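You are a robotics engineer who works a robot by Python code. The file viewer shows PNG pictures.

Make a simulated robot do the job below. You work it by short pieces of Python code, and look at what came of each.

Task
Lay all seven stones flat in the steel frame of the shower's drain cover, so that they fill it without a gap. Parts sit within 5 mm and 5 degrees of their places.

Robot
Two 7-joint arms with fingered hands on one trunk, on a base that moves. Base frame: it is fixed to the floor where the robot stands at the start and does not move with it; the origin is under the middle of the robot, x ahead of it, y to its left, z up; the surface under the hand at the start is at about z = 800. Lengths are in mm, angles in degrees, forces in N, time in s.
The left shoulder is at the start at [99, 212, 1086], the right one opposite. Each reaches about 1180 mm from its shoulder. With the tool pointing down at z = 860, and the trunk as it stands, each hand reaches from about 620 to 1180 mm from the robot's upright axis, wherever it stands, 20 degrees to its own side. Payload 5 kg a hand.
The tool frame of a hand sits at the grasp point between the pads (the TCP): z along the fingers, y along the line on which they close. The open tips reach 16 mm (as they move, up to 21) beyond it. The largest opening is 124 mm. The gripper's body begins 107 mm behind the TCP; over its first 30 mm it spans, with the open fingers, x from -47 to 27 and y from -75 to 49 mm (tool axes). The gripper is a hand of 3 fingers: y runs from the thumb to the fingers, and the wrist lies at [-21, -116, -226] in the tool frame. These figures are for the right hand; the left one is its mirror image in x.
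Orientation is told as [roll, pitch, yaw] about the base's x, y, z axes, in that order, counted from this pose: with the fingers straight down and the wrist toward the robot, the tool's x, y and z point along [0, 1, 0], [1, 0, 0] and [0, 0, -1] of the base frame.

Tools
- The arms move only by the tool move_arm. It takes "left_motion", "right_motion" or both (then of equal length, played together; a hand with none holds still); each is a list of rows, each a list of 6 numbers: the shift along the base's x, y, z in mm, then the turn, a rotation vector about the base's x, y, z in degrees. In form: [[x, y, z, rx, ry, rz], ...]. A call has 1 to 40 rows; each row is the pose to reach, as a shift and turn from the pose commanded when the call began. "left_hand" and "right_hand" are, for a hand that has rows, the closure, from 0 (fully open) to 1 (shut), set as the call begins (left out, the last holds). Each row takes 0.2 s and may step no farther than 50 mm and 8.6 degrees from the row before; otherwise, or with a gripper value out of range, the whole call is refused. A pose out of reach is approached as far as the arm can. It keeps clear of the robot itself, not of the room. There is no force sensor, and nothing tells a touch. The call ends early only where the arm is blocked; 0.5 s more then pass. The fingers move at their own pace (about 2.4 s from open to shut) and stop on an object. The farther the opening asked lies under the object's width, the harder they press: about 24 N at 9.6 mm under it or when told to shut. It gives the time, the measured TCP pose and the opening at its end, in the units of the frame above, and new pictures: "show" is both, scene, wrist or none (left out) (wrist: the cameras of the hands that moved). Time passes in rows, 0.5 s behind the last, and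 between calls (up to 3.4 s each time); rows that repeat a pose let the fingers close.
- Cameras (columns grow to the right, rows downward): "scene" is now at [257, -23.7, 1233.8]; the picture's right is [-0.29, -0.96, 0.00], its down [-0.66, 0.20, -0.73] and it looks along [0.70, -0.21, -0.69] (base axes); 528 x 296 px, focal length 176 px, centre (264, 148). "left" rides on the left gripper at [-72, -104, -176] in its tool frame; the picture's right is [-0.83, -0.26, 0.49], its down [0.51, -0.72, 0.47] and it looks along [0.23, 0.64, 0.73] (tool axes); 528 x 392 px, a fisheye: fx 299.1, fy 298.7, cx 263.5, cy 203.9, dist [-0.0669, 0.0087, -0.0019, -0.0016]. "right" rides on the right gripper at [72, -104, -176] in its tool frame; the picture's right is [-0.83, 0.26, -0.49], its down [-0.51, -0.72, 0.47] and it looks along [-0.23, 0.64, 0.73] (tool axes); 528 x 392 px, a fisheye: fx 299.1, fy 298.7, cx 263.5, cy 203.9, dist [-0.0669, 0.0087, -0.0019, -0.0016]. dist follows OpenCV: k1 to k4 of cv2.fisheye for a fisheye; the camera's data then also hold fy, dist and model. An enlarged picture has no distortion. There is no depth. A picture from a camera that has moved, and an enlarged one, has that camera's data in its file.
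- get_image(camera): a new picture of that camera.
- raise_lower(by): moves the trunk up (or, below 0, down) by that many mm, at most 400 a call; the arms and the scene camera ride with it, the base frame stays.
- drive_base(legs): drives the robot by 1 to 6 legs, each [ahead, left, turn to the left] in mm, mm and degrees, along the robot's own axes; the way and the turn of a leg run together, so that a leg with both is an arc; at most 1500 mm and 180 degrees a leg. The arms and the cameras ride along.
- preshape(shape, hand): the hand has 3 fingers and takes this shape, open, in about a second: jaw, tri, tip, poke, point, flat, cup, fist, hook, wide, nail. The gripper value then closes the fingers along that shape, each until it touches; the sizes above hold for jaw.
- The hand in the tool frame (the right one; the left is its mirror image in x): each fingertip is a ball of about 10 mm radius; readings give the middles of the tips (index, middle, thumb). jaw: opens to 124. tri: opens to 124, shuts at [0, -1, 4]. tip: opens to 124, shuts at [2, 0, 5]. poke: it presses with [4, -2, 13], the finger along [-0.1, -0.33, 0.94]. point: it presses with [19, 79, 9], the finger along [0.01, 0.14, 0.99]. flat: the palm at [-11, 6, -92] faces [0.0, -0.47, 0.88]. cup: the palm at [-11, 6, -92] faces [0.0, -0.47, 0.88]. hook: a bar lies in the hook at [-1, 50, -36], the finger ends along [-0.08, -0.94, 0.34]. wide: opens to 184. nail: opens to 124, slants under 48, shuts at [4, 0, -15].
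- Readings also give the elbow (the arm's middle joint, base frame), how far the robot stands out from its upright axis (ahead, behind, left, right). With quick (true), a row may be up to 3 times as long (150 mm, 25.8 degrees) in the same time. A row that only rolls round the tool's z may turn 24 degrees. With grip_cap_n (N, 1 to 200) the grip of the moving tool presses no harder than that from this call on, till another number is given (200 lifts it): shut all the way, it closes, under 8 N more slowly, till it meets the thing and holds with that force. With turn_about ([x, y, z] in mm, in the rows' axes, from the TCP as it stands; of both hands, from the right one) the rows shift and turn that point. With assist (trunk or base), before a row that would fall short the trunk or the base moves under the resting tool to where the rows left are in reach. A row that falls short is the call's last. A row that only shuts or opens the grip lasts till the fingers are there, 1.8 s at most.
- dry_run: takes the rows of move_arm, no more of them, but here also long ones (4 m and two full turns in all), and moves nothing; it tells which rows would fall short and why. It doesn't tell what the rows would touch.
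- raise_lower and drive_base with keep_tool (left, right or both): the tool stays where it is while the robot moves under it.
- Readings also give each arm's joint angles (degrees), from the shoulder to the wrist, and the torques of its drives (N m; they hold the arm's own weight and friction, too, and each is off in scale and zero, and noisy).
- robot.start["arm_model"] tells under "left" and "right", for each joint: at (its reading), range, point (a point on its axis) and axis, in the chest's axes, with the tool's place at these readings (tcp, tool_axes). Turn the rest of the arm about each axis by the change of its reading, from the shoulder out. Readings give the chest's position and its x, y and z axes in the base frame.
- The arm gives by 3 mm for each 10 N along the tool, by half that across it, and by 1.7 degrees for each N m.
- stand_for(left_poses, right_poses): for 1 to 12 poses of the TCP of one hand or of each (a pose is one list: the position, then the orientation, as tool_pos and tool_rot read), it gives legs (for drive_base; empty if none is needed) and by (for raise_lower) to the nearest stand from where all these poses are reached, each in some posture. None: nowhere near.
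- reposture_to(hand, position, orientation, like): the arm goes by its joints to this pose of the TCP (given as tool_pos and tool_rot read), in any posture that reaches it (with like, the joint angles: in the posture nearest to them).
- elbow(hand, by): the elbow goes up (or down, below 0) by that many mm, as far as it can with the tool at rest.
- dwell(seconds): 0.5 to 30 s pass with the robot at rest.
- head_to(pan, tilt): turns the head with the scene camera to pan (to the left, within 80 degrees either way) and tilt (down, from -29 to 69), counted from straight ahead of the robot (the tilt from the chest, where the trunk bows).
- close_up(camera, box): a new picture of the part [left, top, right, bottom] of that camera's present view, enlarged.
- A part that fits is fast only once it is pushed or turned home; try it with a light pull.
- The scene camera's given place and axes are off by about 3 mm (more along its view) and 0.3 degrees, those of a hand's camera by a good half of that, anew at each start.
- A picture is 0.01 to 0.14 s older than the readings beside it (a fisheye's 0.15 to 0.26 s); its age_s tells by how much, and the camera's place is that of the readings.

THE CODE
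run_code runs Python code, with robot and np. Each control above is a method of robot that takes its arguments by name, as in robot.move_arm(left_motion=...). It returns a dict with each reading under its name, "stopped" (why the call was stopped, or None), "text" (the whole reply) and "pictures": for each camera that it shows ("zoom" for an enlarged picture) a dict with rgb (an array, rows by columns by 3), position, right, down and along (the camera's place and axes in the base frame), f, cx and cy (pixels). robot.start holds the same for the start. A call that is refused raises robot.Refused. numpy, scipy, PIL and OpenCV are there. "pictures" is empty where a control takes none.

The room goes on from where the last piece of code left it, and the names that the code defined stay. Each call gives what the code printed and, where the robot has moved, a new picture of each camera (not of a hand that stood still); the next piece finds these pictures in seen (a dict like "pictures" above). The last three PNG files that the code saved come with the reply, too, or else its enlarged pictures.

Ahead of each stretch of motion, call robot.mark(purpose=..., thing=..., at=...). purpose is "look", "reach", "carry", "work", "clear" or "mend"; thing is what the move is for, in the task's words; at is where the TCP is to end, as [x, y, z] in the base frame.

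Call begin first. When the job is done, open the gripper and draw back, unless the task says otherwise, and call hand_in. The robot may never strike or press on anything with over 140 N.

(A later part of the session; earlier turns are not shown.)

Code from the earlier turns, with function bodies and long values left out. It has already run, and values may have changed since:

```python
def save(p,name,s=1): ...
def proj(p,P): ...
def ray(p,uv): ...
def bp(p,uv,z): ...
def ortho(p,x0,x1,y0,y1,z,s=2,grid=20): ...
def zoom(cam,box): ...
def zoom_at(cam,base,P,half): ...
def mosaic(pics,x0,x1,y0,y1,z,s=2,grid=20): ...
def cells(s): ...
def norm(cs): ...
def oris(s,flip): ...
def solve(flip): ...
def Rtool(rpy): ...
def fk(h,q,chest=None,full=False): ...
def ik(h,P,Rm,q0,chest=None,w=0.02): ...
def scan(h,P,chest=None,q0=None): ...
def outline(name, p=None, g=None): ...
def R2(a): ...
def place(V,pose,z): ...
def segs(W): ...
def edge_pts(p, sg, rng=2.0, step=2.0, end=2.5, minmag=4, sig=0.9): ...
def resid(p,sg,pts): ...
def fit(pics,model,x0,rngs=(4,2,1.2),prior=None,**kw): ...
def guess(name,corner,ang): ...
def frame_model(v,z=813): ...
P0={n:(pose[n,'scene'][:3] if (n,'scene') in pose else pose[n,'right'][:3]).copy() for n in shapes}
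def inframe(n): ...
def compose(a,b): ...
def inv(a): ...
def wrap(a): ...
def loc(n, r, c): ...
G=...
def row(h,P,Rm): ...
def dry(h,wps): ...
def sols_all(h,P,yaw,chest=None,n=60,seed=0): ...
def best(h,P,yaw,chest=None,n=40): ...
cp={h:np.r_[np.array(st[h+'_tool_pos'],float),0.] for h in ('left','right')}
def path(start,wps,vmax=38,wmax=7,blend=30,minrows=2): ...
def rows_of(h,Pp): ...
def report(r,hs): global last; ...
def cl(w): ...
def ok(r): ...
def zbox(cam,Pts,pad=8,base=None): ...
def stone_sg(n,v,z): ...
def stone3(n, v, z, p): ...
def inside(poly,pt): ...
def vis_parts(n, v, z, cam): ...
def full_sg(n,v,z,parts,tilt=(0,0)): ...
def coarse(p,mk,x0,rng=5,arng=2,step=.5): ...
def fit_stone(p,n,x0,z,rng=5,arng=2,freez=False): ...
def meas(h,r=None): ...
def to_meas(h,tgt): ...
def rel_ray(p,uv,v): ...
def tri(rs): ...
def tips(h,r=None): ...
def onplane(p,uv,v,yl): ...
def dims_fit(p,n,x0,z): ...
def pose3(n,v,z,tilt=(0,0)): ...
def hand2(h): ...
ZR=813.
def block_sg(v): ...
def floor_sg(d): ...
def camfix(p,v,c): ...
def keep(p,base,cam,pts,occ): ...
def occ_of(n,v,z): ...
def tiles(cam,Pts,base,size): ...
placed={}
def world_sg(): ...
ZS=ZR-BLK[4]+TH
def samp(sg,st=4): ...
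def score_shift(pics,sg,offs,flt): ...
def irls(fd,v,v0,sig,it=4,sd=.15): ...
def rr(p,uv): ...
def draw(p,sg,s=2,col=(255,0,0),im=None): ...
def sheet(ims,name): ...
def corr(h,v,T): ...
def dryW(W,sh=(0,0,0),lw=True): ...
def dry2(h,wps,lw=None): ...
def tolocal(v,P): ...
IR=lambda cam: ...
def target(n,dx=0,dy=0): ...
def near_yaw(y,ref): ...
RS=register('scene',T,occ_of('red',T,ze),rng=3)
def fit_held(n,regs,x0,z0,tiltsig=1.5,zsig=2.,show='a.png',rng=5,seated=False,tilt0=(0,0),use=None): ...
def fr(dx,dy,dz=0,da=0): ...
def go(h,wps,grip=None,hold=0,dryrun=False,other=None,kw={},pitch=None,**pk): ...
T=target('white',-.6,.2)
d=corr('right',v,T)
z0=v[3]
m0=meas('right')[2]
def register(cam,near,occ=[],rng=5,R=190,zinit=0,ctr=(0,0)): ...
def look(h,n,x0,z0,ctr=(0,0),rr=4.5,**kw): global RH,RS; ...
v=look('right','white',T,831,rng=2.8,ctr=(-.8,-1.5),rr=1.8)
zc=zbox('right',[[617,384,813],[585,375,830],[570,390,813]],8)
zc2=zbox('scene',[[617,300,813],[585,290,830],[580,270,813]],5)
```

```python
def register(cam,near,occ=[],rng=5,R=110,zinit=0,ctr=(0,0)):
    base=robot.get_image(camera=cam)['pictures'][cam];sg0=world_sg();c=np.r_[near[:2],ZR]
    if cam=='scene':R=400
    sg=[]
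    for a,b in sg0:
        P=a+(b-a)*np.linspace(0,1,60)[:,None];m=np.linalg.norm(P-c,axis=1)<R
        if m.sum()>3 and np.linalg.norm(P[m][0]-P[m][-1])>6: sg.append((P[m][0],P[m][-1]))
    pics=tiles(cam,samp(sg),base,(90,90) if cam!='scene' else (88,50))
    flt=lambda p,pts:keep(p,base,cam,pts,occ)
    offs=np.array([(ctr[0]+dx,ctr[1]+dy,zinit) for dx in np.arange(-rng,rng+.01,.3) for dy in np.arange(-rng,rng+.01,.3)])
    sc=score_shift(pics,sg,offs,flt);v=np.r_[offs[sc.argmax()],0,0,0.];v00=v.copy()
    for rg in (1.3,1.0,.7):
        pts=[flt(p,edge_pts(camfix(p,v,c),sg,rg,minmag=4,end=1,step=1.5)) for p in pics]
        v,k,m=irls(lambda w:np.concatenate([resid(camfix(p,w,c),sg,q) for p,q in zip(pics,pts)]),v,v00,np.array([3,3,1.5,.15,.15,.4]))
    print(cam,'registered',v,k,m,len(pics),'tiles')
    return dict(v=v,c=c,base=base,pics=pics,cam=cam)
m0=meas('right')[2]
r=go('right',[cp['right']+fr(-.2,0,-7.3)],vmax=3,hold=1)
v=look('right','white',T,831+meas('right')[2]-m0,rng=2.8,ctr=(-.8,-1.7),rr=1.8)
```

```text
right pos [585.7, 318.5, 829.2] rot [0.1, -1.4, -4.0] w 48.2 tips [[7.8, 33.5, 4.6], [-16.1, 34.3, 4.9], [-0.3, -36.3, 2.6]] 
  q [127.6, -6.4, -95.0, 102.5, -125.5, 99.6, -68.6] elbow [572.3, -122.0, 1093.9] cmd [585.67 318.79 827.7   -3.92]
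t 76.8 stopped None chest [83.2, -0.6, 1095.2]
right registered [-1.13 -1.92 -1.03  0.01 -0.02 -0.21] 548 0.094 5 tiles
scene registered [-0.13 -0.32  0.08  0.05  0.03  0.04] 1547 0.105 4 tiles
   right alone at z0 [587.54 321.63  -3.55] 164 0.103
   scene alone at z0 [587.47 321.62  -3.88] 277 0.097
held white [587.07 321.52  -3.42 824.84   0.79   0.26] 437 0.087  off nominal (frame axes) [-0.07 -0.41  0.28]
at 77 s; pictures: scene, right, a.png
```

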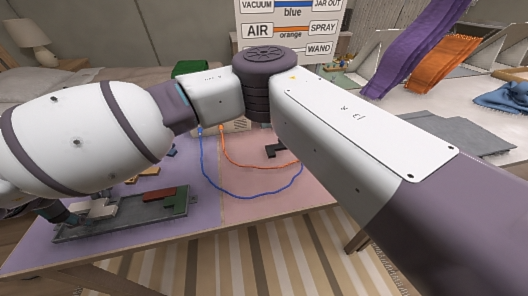

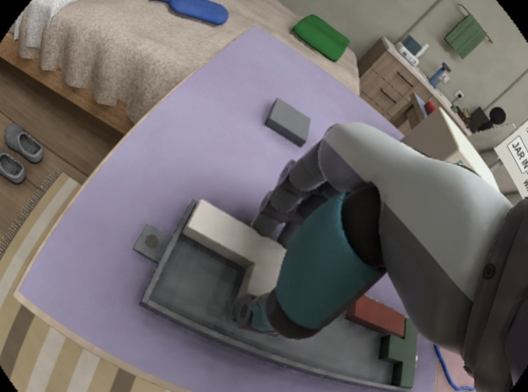

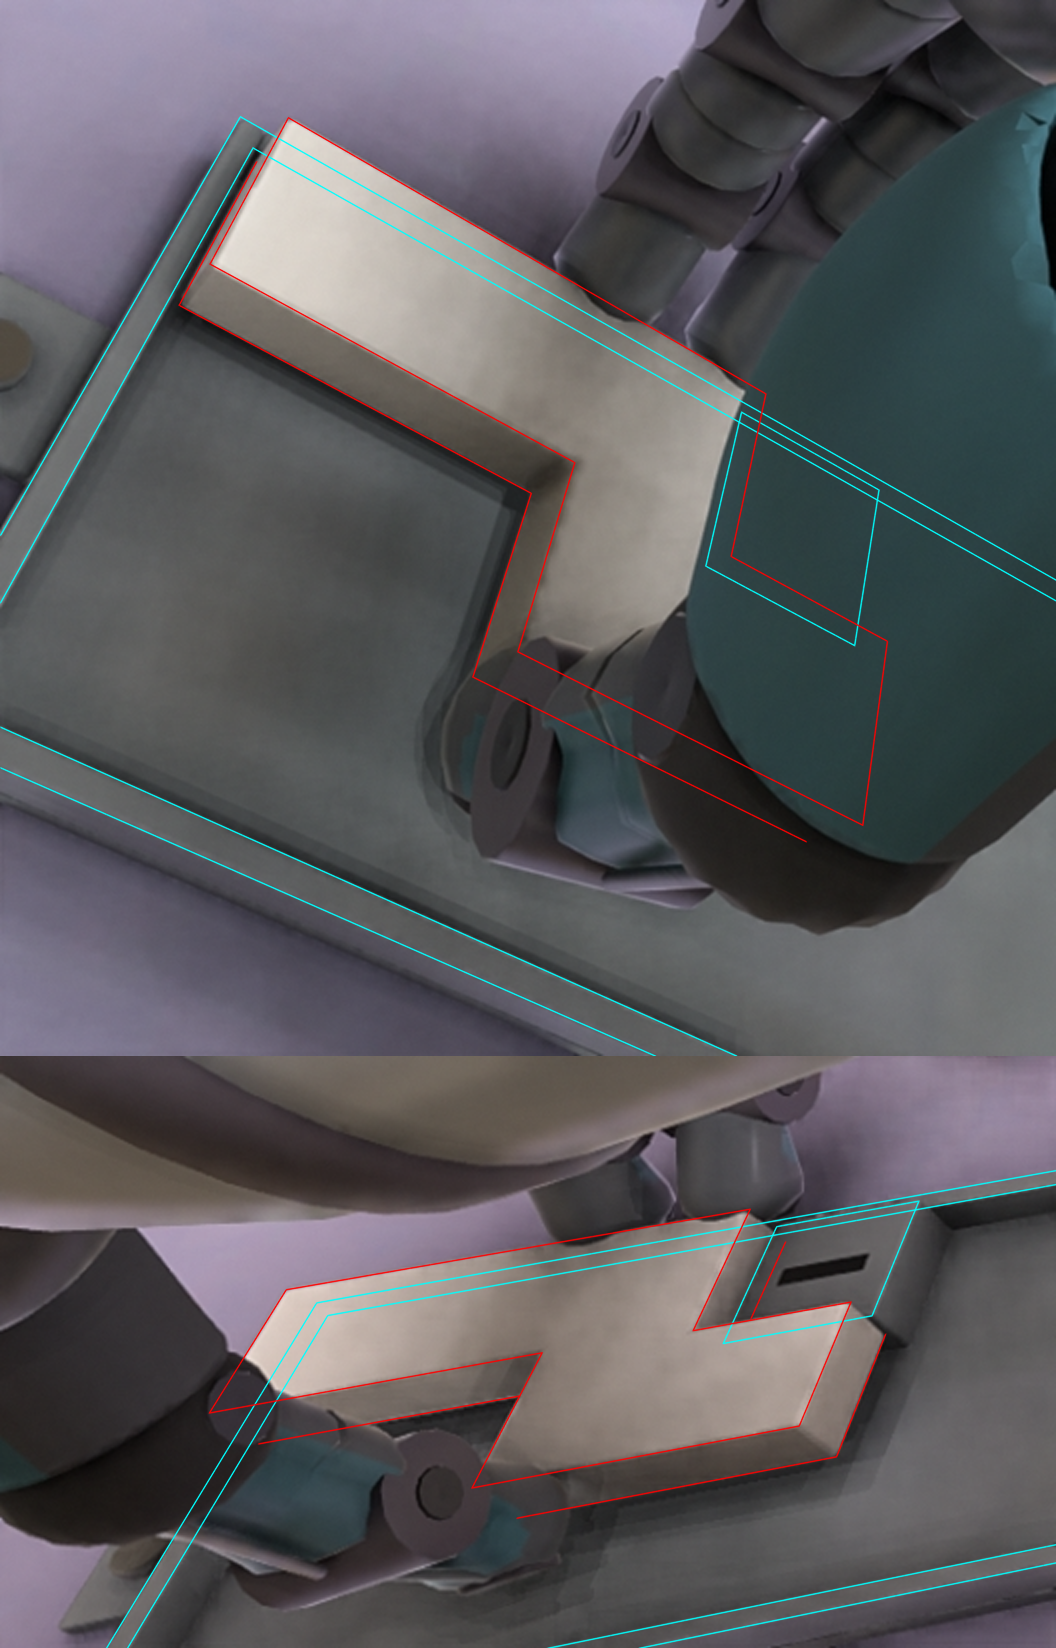

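```python
robot.mark(purpose='clear',thing='white N stone',at=[586,318,870])
r=go('right',[cp['right']+fr(0,0.2,-1.2)],vmax=2)
r=go('right',[],grip=cl(65),hold=3)
v=look('right','white',T,ZS,rng=3,ctr=(-1,-1.8),rr=1.8,seated=True)
```

```text
right pos [586.0, 318.5, 828.8] rot [0.0, -1.7, -4.0] w 48.2 tips [[7.8, 33.5, 4.6], [-16.1, 34.3, 4.9], [0.0, -36.8, 2.9]] 
  q [127.6, -6.5, -95.1, 102.4, -125.6, 99.6, -68.6] elbow [572.9, -123.1, 1091.0] cmd [585.68 318.99 826.5   -3.92]
t 77.6 stopped None chest [83.0, -0.6, 1095.2]
right pos [585.4, 318.5, 828.3] rot [0.1, -1.4, -3.9] w 63.1 tips [[9.4, 42.3, 4.3], [-15.7, 41.8, 5.1], [-0.7, -43.7, 2.3]] 
  q [127.5, -6.4, -95.1, 102.4, -125.5, 99.4, -68.6] elbow [572.3, -123.2, 1089.1] cmd [585.68 318.99 826.5   -3.92]
t 79.6 stopped None chest [83.3, -0.5, 1095.1]
right registered [-1.84 -3.39 -0.64  0.02 -0.02 -0.31] 474 0.087 4 tiles
scene registered [0. 0. 0. 0. 0. 0.] 1658 0.154 4 tiles
   right alone at z0 [587.3  320.56  -3.35] 96 0.144
   scene alone at z0 [587.47 321.54  -3.81] 203 0.083
held white [586.58 320.72  -3.62 817.25   0.12   0.21] 299 0.082  off nominal (frame axes) [-0.5  -1.25  0.08]
at 80 s; pictures: scene, right, a.png
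```

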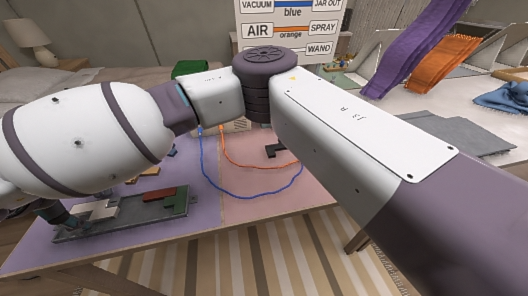

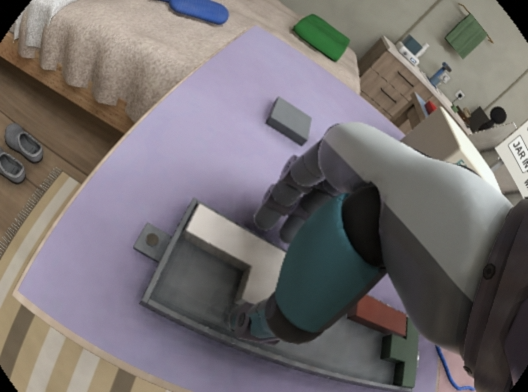

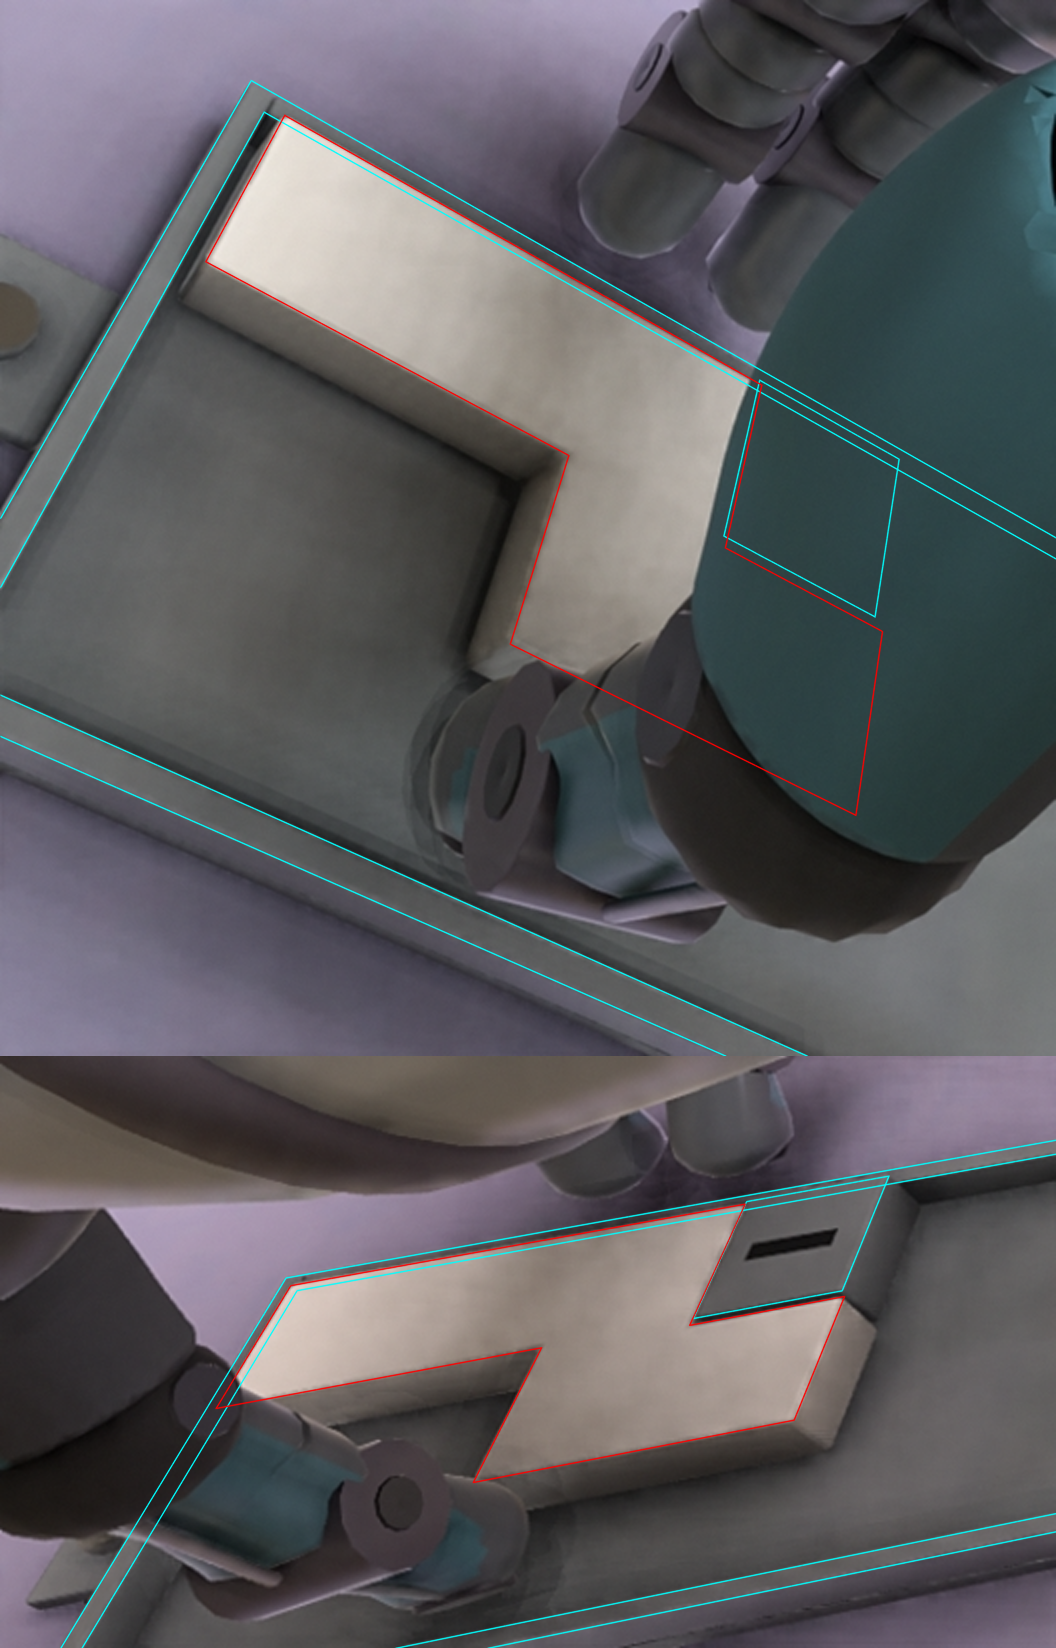

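```python
robot.mark(purpose='work',thing='white N stone',at=[592,318,823])
c0=cp['right'].copy()
r=go('right',[c0+fr(2.5,0,-5),c0+fr(7.2,0,-5)],vmax=3,blend=1,hold=1)
v=look('right','white',[588,321,-3.7],ZS+.4,rng=2,ctr=(-1.5,-2.5),rr=1.8,seated=True)
```

```text
right pos [592.7, 317.4, 821.6] rot [0.1, -1.4, -3.9] w 63.7 tips [[9.4, 42.3, 4.3], [-15.7, 41.8, 5.1], [-0.7, -43.7, 2.3]] 
  q [127.3, -6.2, -95.5, 101.8, -125.9, 98.6, -69.1] elbow [571.7, -124.2, 1089.2] cmd [592.86 318.53 821.5   -3.92]
t 81.1 stopped None chest [83.3, -0.5, 1095.1]
right registered [-1.18 -4.01  2.1   0.03 -0.04 -0.17] 523 0.08 6 tiles
scene registered [-0.14 -0.39  0.21  0.07  0.04  0.04] 1542 0.127 4 tiles
   right alone at z0 [588.63 319.46  -4.44] 97 0.227
   scene alone at z0 [588.2  320.74  -3.59] 197 0.106
held white [587.94 320.15  -3.99 817.28   0.31   0.38] 293 0.201  off nominal (frame axes) [ 0.89 -1.73 -0.29]
at 81 s; pictures: scene, right, a.png
```

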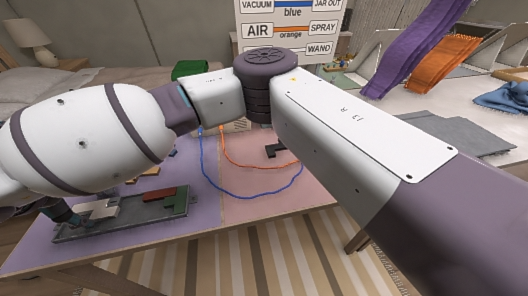

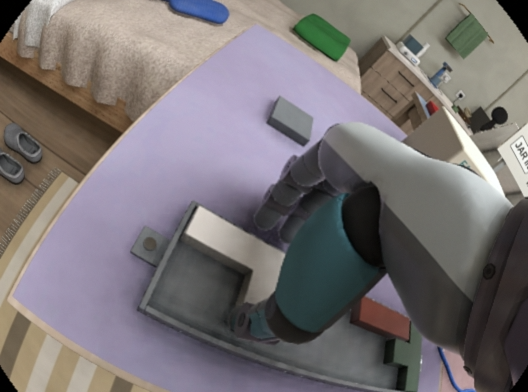

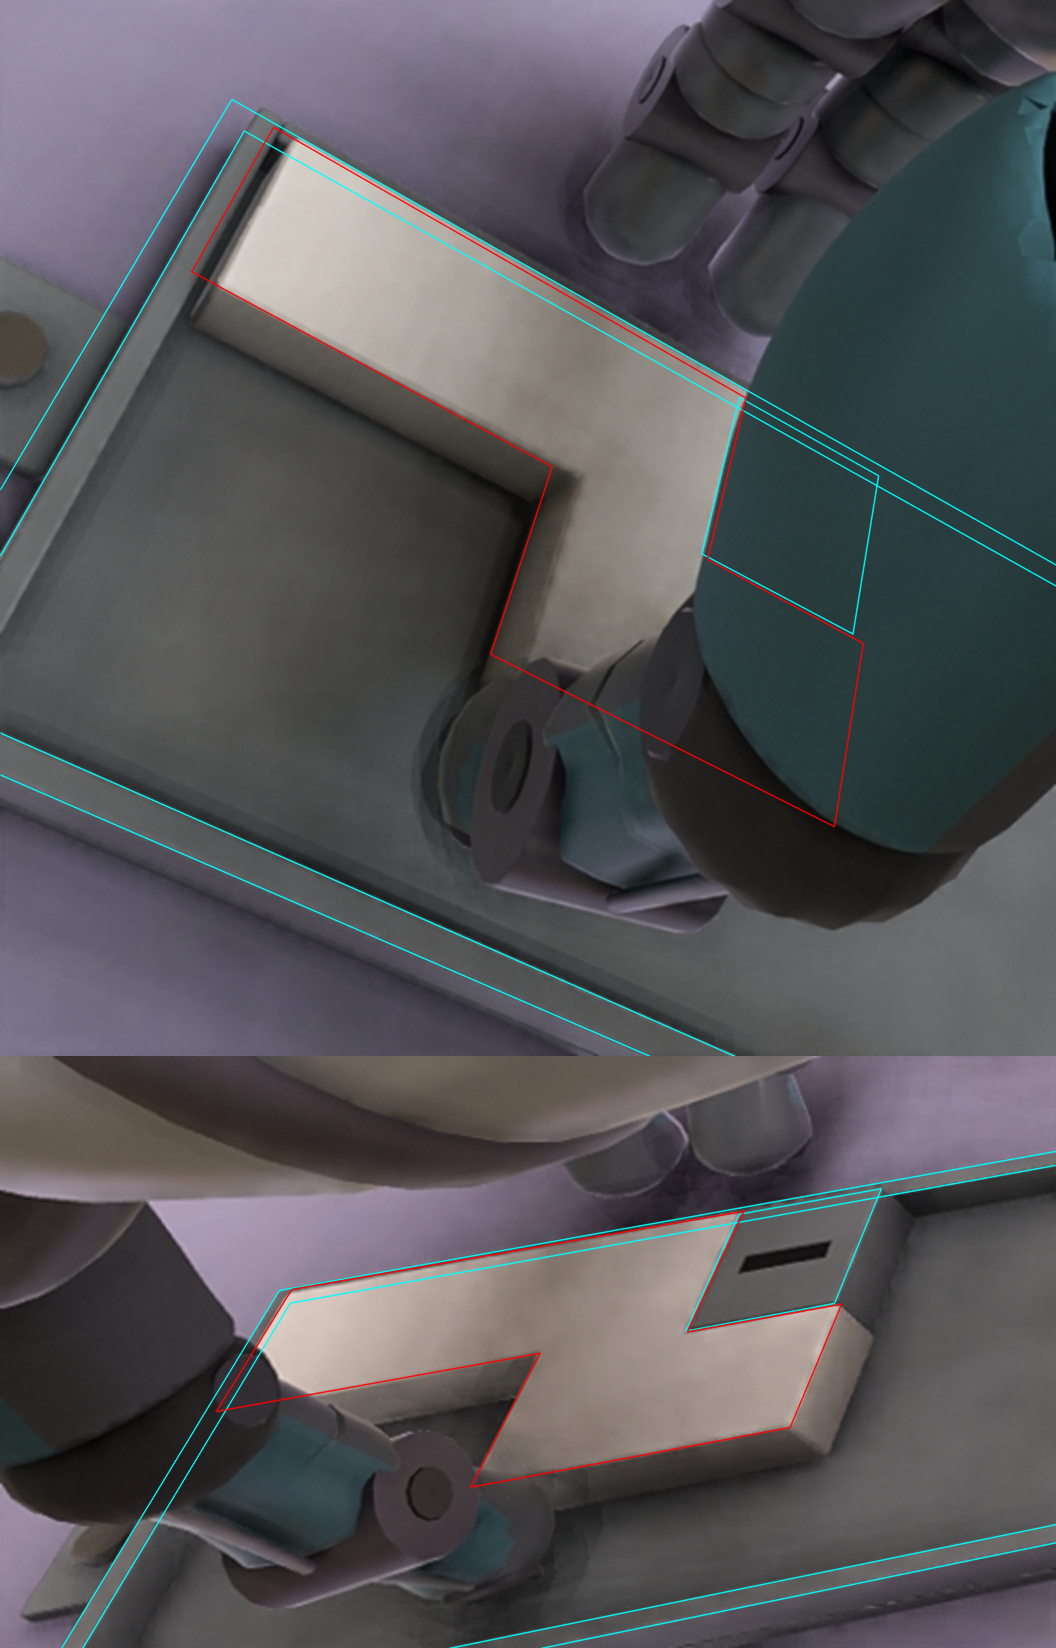

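```python
ZS=816.5
placed['white']=target('white',1.1,-1.0)
G['orange']=np.r_[loc('orange',.2,1),90];a=compose(P0['orange'],G['orange']);print(a)
c=cp['right'].copy()
rp=[c+fr(-3,0,4),c+fr(-3,-5,50),(610,0,915,-4)]
if ok(go('right',rp,dryrun=True,blend=12)):
    robot.mark(purpose='clear',thing='white N stone',at=[610,-500,980])
    r=go('right',rp,blend=12)
    lp=[(735,420,905,-15),(a[0],a[1]+6,875,a[2]-3),(a[0],a[1],850,a[2])];rp2=[(610,-500,980,-15)]
    if ok(go('left',lp,dryrun=True,other=(rp2,),wmax=8)):
        robot.mark(purpose='reach',thing='orange L stone',at=[a[0],a[1],817])
        r=go('left',lp,other=(rp2,cl(124)),wmax=8,grip=cl(97),hold=1)
        zl=zbox('left',place(outline('orange'),P0['orange'],812),24);xl,k,m,sg=fit_stone(zl,'orange',P0['orange'],814,5,2);print(xl,k,m);save(draw(zl,sg),'a.png')
        print([tolocal(xl,t) for t in tips('left')],outline('orange'))
```

```text
[688.06 229.49  77.75]
13 rows: every row is in reach
right pos [609.4, 0.8, 916.9] rot [0.1, -1.5, -3.8] w 64.5 tips [[9.4, 42.3, 4.3], [-15.7, 41.8, 5.1], [0.3, -42.5, 3.2]] 
  q [136.4, 34.9, -92.5, 132.4, -119.2, 94.1, -79.3] elbow [504.6, -457.7, 1159.4] cmd [610.   0. 915.  -4.]
t 84.0 stopped None chest [83.3, -0.6, 1098.1]
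24 rows: every row is in reach
left pos [687.3, 230.2, 849.2] rot [0.0, -1.7, 77.7] w 98.5 tips [[-9.1, 58.4, 5.3], [15.4, 57.9, 5.1], [0.4, -59.3, 4.2]] 
  q [137.5, 43.3, -105.4, 115.8, 73.5, -112.7, 146.4] elbow [463.7, 514.4, 1148.4] cmd [688.06 229.49 850.    77.75]
right pos [609.5, -501.6, 980.9] rot [0.0, -1.3, -14.8] w 123.2 tips [[8.7, 68.8, 5.2], [-15.1, 72.0, 5.1], [1.3, -71.5, 1.9]] 
  q [139.5, 93.0, -86.4, 124.5, -108.7, 77.7, -133.0] elbow [107.8, -692.4, 1089.7] cmd [ 610. -500.  980.  -15.]
t 89.5 stopped None chest [83.4, 1.6, 1097.3]
[686.7 234.2 -12.1] 181 0.28
[array([ 10.74,  54.72, 845.63]), array([-13.77,  54.3 , 845.82]), array([  0.82, -62.93, 843.24])] [[ 20.26  34.19]
 [-34.19  34.19]
 [-34.19   7.59]
 [ -6.34   7.59]
 [ -6.34 -48.11]
 [ 20.26 -48.11]]
at 90 s; pictures: scene, right, left, a.png
```

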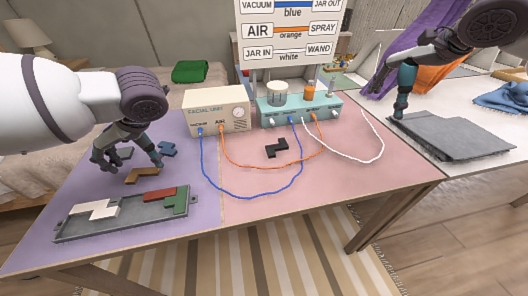

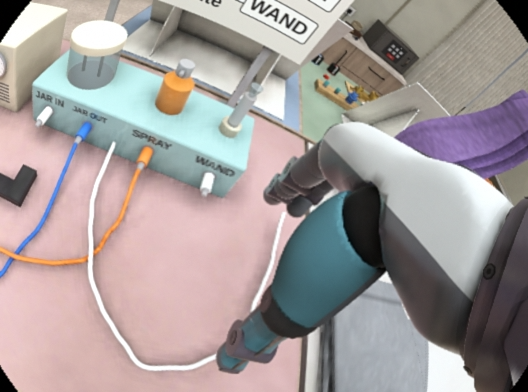

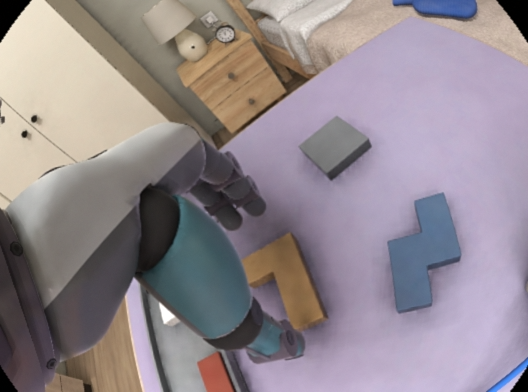

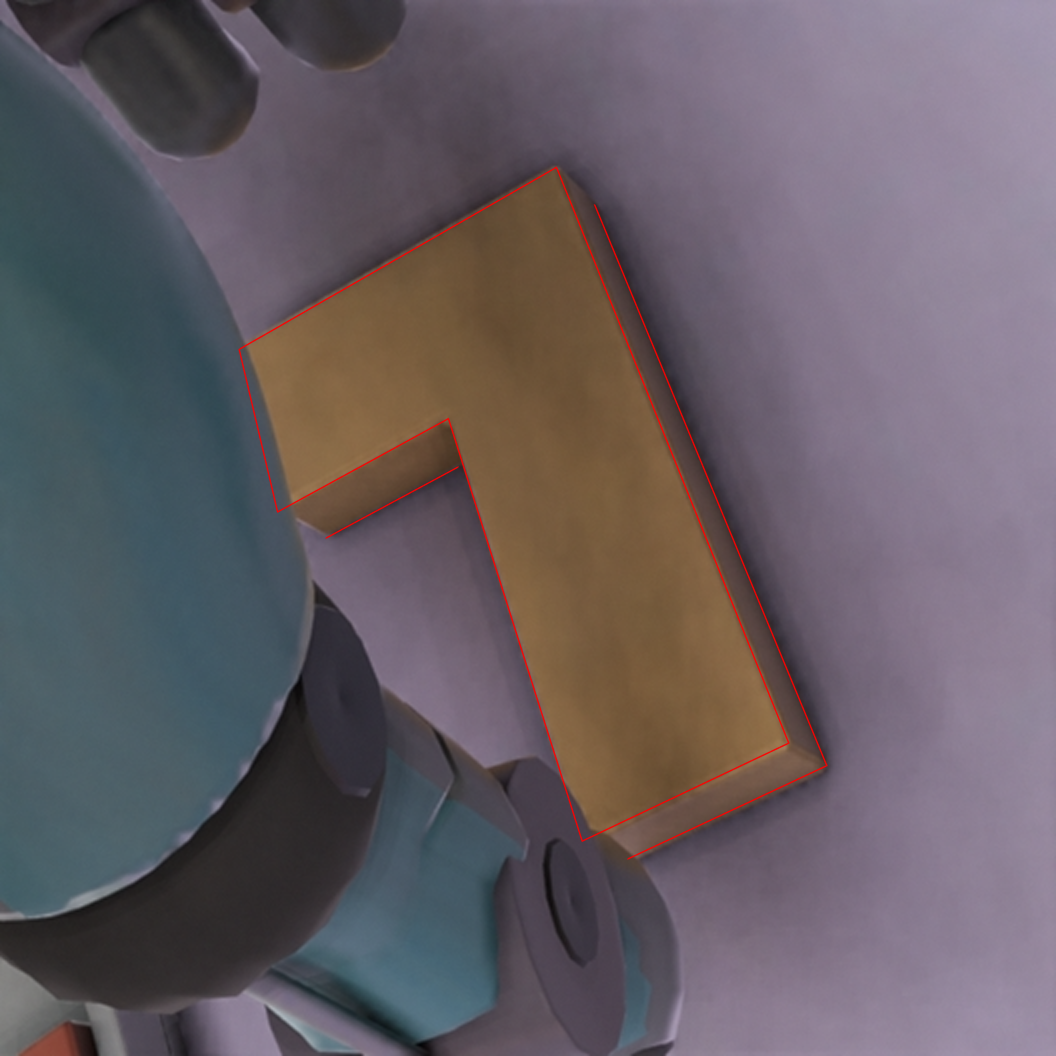

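```python
a=compose([687.2,235.0,-12.15],G['orange']);print(a)
tg=to_meas('left',[a[0],a[1],817.3,a[2]]);tg[2]=817.4
r=go('left',[tg],vmax=12,hold=1,pitch=-.7)
zl=zbox('left',place(outline('orange'),P0['orange'],812),24);xl,k,m,sg=fit_stone(zl,'orange',xl,815,4,2);print(xl,k,m);save(draw(zl,sg),'a.png')
print([tolocal(xl,t) for t in tips('left')]);save(zbox('scene',place(outline('orange'),P0['orange'],812),16),'b.png',2)
```

```text
[687.1  227.9   77.85]
left pos [688.7, 227.7, 817.6] rot [0.1, -0.7, 78.0] w 98.5 tips [[-9.1, 58.4, 5.3], [15.4, 57.9, 5.1], [0.4, -59.3, 4.2]] 
  q [141.1, 41.5, -113.6, 115.3, 75.4, -105.7, 149.1] elbow [471.5, 502.5, 1165.2] cmd [687.86 227.19 817.4   77.9 ]
t 91.0 stopped None chest [82.3, -0.5, 1096.2]
[688.62 231.65 -11.89] 152 0.29
[array([ 10.09,  54.6 , 813.  ]), array([-14.41,  54.14, 813.23]), array([  0.38, -63.09, 812.68])]
at 91 s; pictures: scene, left, a.png, b.png
```

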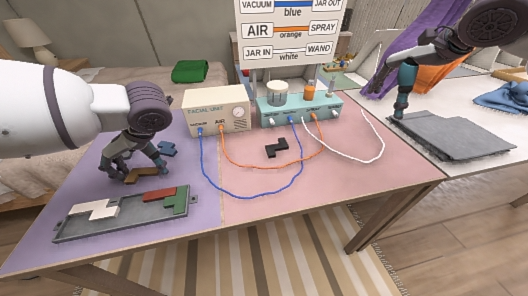

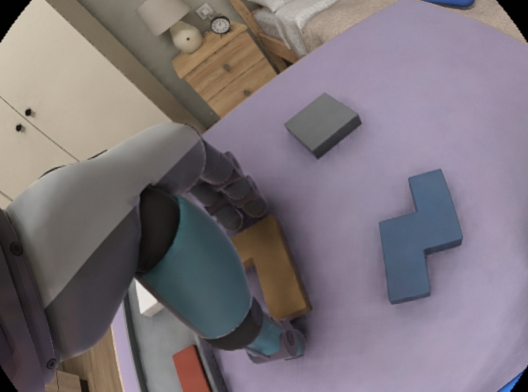

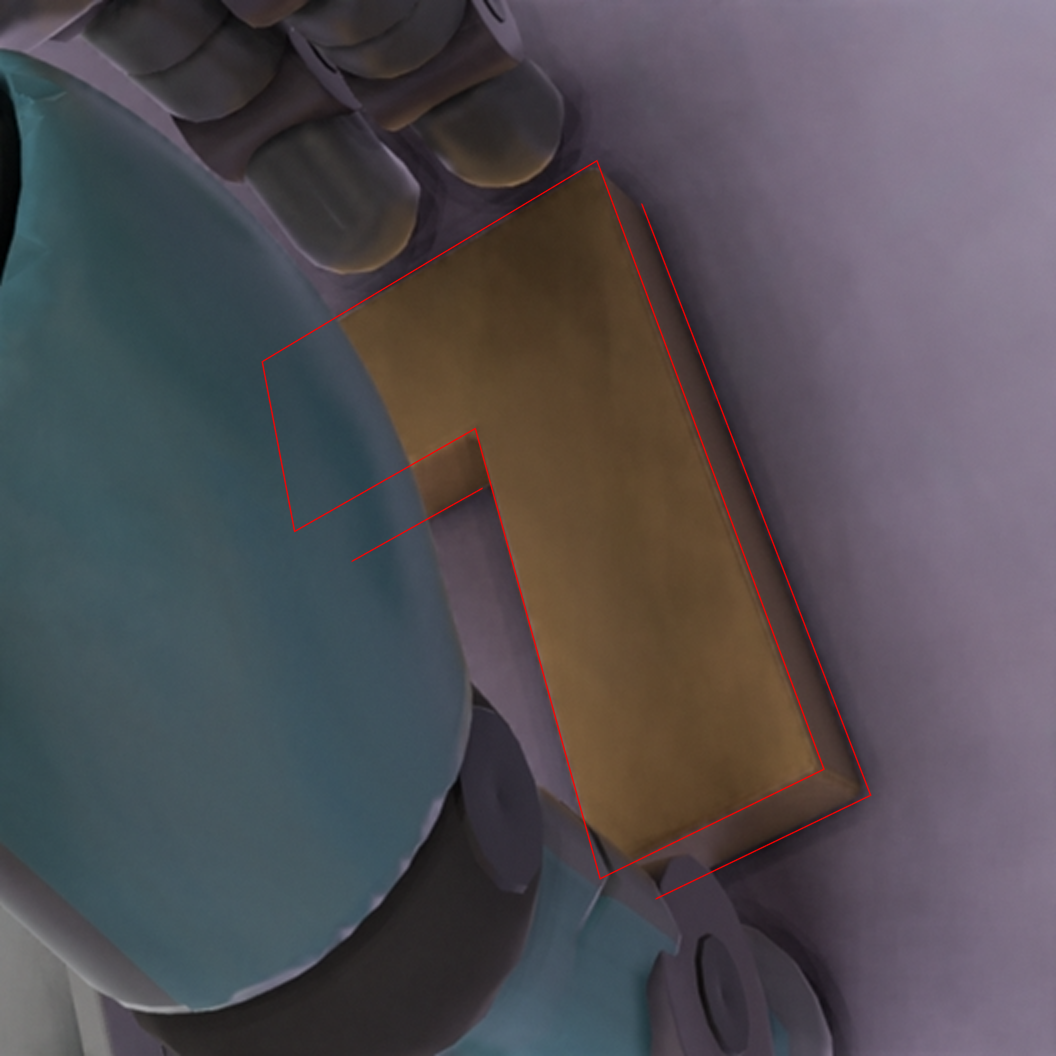

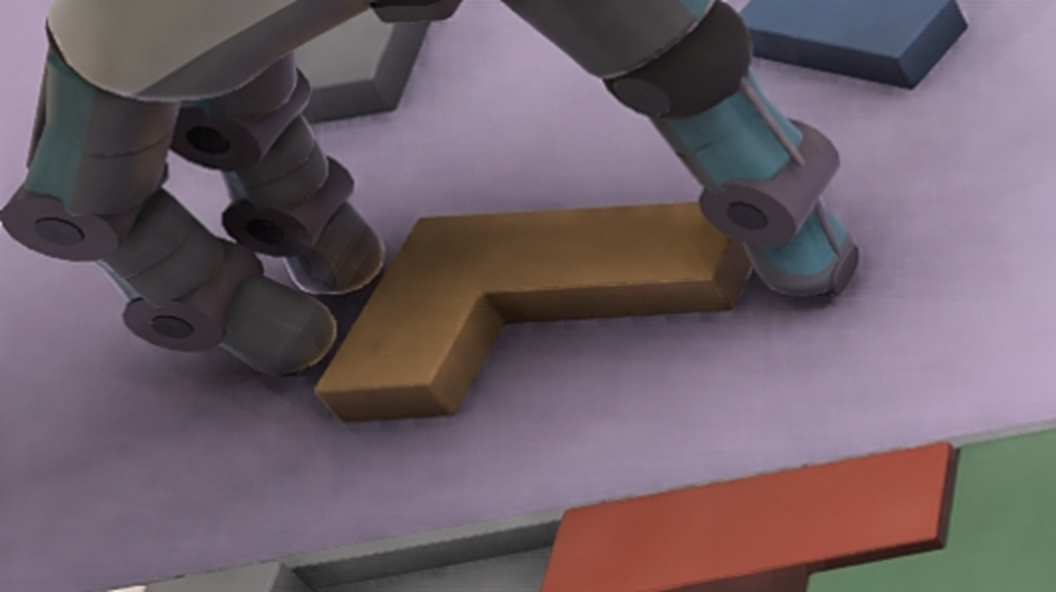

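```python
r=go('left',[cp['left']+[0,0,-.5,0]],grip=cl(68),hold=2,kw=dict(grip_cap_n=13))
if 73<r['left_grip_width']<83:
    robot.mark(purpose='carry',thing='orange L stone',at=[546,286,821])
    g0=meas('left').copy()
    r=go('left',[cp['left']+[0,0,24,0]],vmax=12,hold=1)
    dd=meas('left')-g0;xe=np.array([688.3,233.5,-12])+[dd[0],dd[1],0];ze=813+dd[2]
    v=fit_held('orange',[IR('left')],xe,ze,tiltsig=2);print(xe,ze)
    inh=compose(inv(hand2('left')),v[:3]);print(inh)
    save(zbox('scene',place(outline('orange'),xe,ze),16),'b.png',2)
```

```text
left pos [688.7, 228.1, 817.4] rot [0.1, -0.7, 78.0] w 78.9 tips [[-9.1, 48.4, 4.6], [15.7, 48.4, 4.6], [0.0, -50.9, 3.7]] 
  q [141.1, 41.5, -113.6, 115.3, 75.3, -105.7, 149.0] elbow [470.6, 504.3, 1170.2] cmd [687.86 227.19 816.9   77.9 ]
t 92.6 stopped None chest [82.0, -0.3, 1096.3]
left pos [688.3, 228.1, 840.5] rot [0.1, -0.7, 78.0] w 78.6 tips [[-9.5, 47.9, 5.0], [15.7, 48.4, 4.6], [0.0, -50.9, 3.7]] 
  q [142.5, 41.6, -113.0, 115.3, 76.8, -106.6, 148.3] elbow [470.3, 504.2, 1181.2] cmd [687.86 227.19 840.9   77.9 ]
t 93.9 stopped None chest [83.1, 1.1, 1098.3]
   left alone at z0 [689.28 231.57 -11.47] 134 0.014
held orange [689.42 231.22 -11.47 836.8    0.08  -0.  ] 134 0.006  off nominal (frame axes) [145.49 -37.97 172.22]
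[687.9 233.5 -12. ] 836.1
[  3.29  -0.45 -89.47]
at 94 s; pictures: scene, left, a.png, b.png
```

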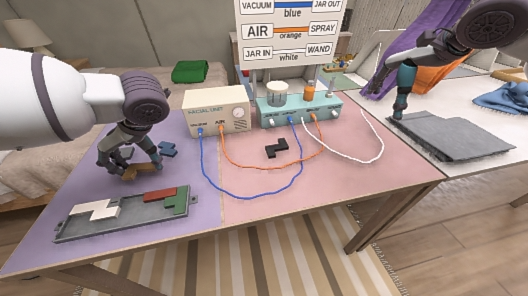

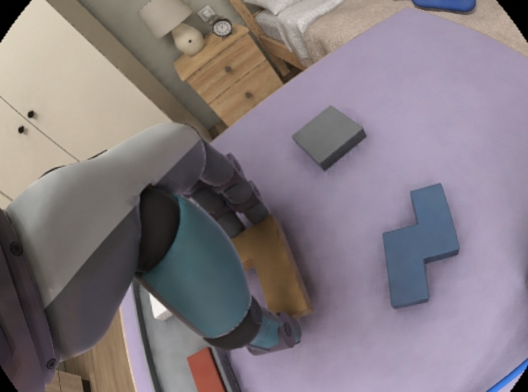

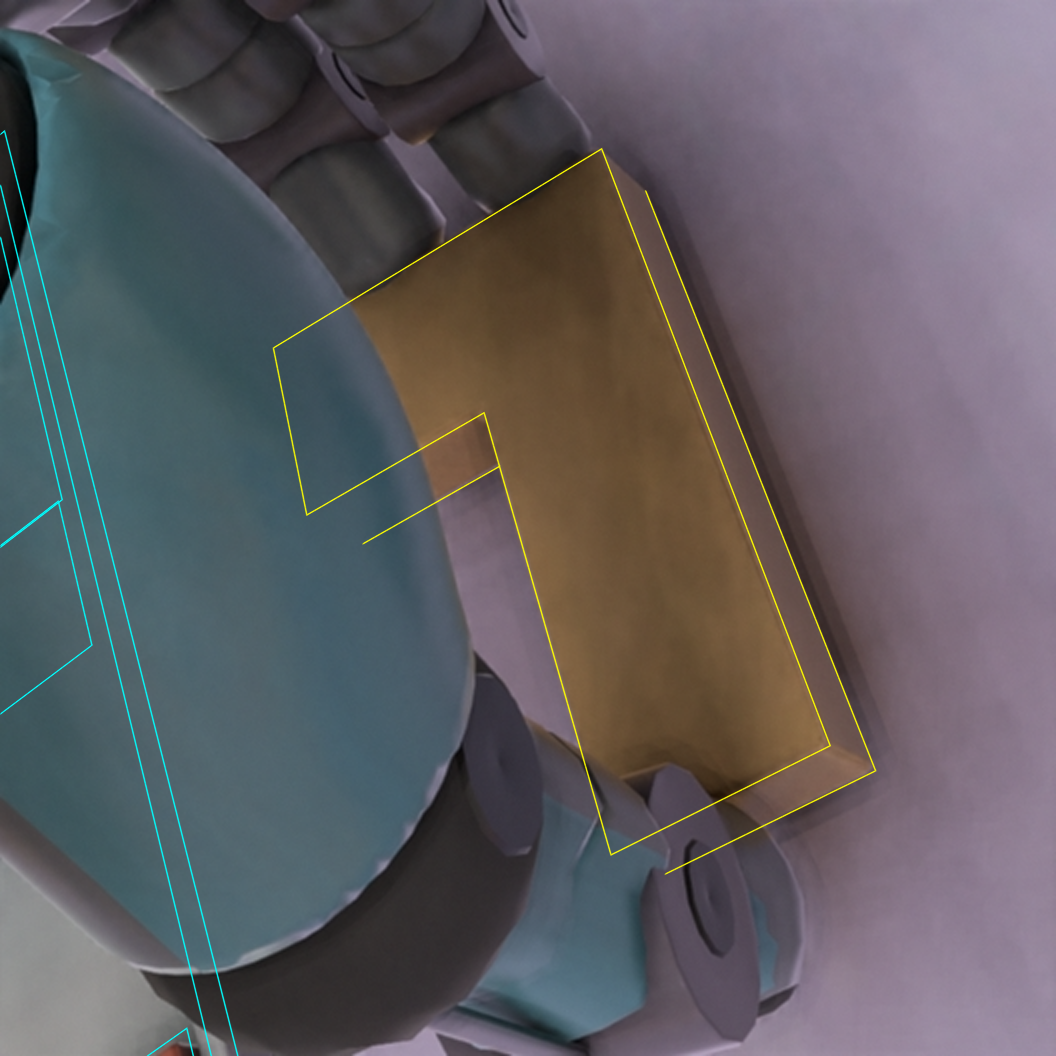

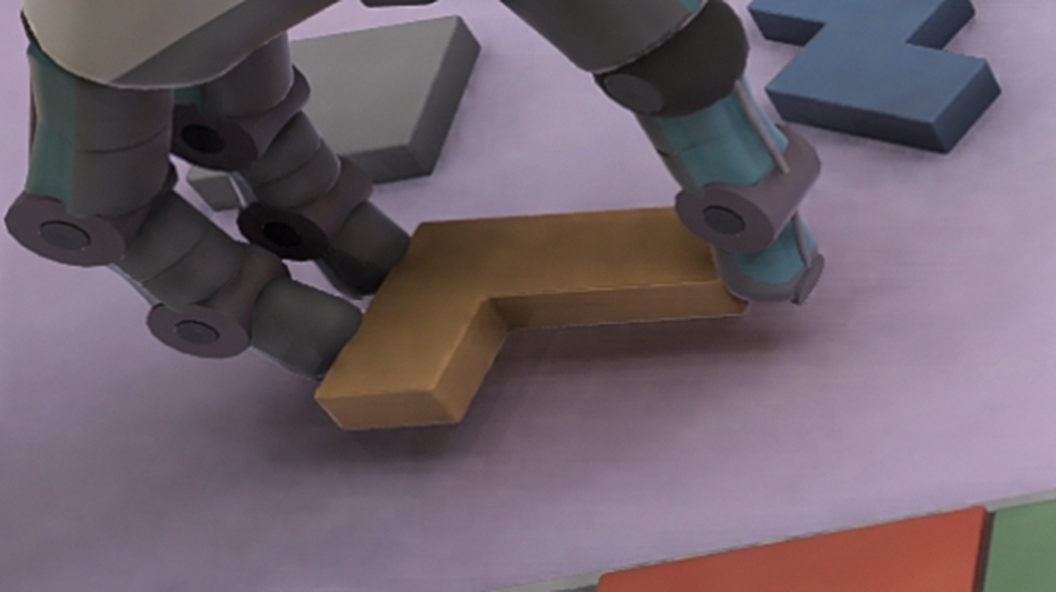

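```python
inh=np.array([5.5,-.8,-89.5])
T=target('orange',0,-1.4);H=compose(T,inv(inh));H[2]=near_yaw(H[2],-90);print(T,H)
wp=[(684,232,862,70),(600,265,868,-30),(H[0]+2,H[1]-1,860,H[2]),(H[0],H[1],839,H[2])]
if ok(go('left',wp,dryrun=True,wmax=8,blend=20)):
    r=go('left',wp,hold=1,wmax=8,blend=20)
    xe=compose(hand2('left'),inh);xe[2]=near_yaw(xe[2],176);ze=meas('left')[2]-5.2
    v=look('left','orange',xe,ze,ctr=(-.5,-2),rr=2.5);print('expected',xe,ze)
```

```text
[546.59 277.09 176.31] [547.79 282.52 -94.19]
25 rows: every row is in reach
left pos [548.7, 282.1, 838.1] rot [0.2, -0.9, -94.1] w 77.8 tips [[-9.5, 47.9, 5.0], [16.8, 47.7, 4.9], [0.0, -50.9, 3.7]] 
  q [142.4, 77.7, -111.6, 121.2, 122.9, -61.7, -61.7] elbow [231.6, 672.4, 1111.3] cmd [547.79 282.52 839.   -94.19]
t 99.3 stopped None chest [82.5, 0.8, 1098.8]
left registered [ 0.58 -1.13 -0.27  0.04 -0.05 -0.17] 509 0.003 5 tiles
scene registered [ 0.12  0.15 -0.38 -0.    0.02  0.02] 1937 0.153 3 tiles
   left alone at z0 [548.65 275.45 176.05] 134 0.092
   scene alone at z0 [547.37 275.99 176.01] 239 0.086
held orange [549.65 277.97 175.99 829.69  -0.16  -0.05] 365 0.128  off nominal (frame axes) [ 2.99 -0.33 -0.31]
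expected [547.51 276.67 176.4 ] 832.9
at 99 s; pictures: scene, left, a.png
```

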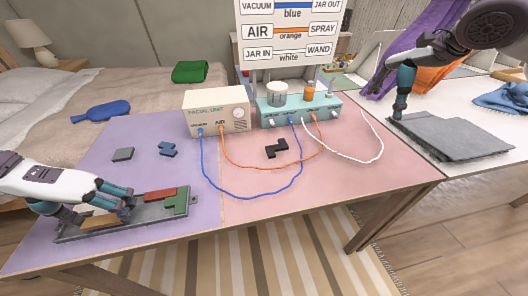

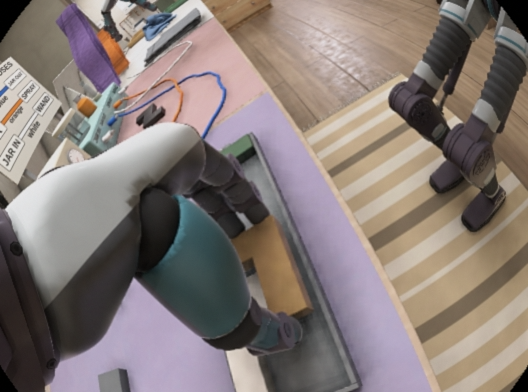

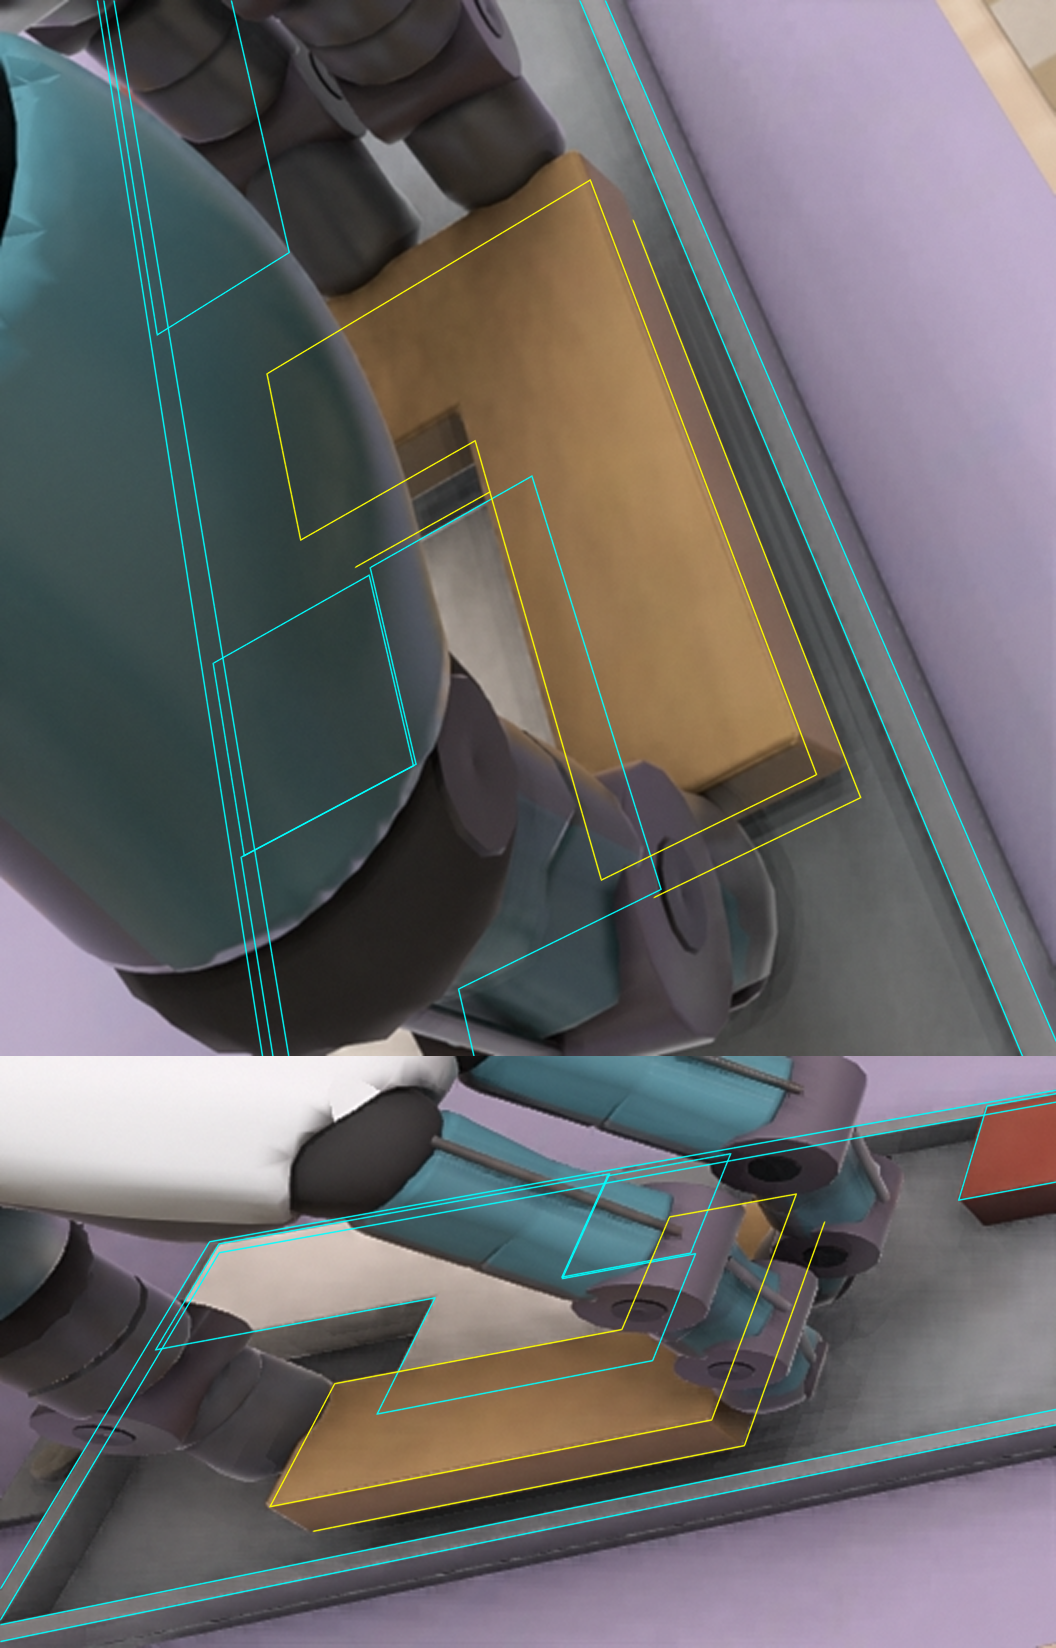

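```python
d=corr('left',np.array([547.7,275.9,176.0]),T);print(d);m0=meas('left')[2]
r=go('left',[cp['left']+d+[0,0,-2.5,0]],vmax=2,hold=1)
v=look('left','orange',T,832.9+meas('left')[2]-m0,ctr=(-.3,-2),rr=2.2,rng=2.8,zsig=1)
```

```text
[-1.14  1.2   0.    0.31]
left pos [547.8, 283.6, 835.6] rot [0.3, -0.9, -94.1] w 77.8 tips [[-9.5, 47.9, 5.0], [16.8, 47.7, 4.9], [0.0, -50.9, 3.7]] 
  q [142.2, 77.9, -111.7, 121.3, 122.7, -61.6, -61.7] elbow [229.7, 674.2, 1113.4] cmd [546.66 283.72 836.5  -93.89]
t 100.4 stopped None chest [82.6, 0.8, 1098.8]
left registered [ 0.29 -2.32 -1.37  0.03 -0.03 -0.19] 501 0.022 5 tiles
scene registered [ 0.08 -0.03 -0.16 -0.01 -0.02  0.01] 1964 0.154 3 tiles
   left alone at z0 [546.88 276.21 176.14] 134 0.031
   scene alone at z0 [546.95 276.74 176.07] 238 0.085
held orange [546.77 276.46 176.18 830.72   0.1    0.24] 369 0.079  off nominal (frame axes) [ 0.21 -2.02 -0.12]
at 100 s; pictures: scene, a.png
```

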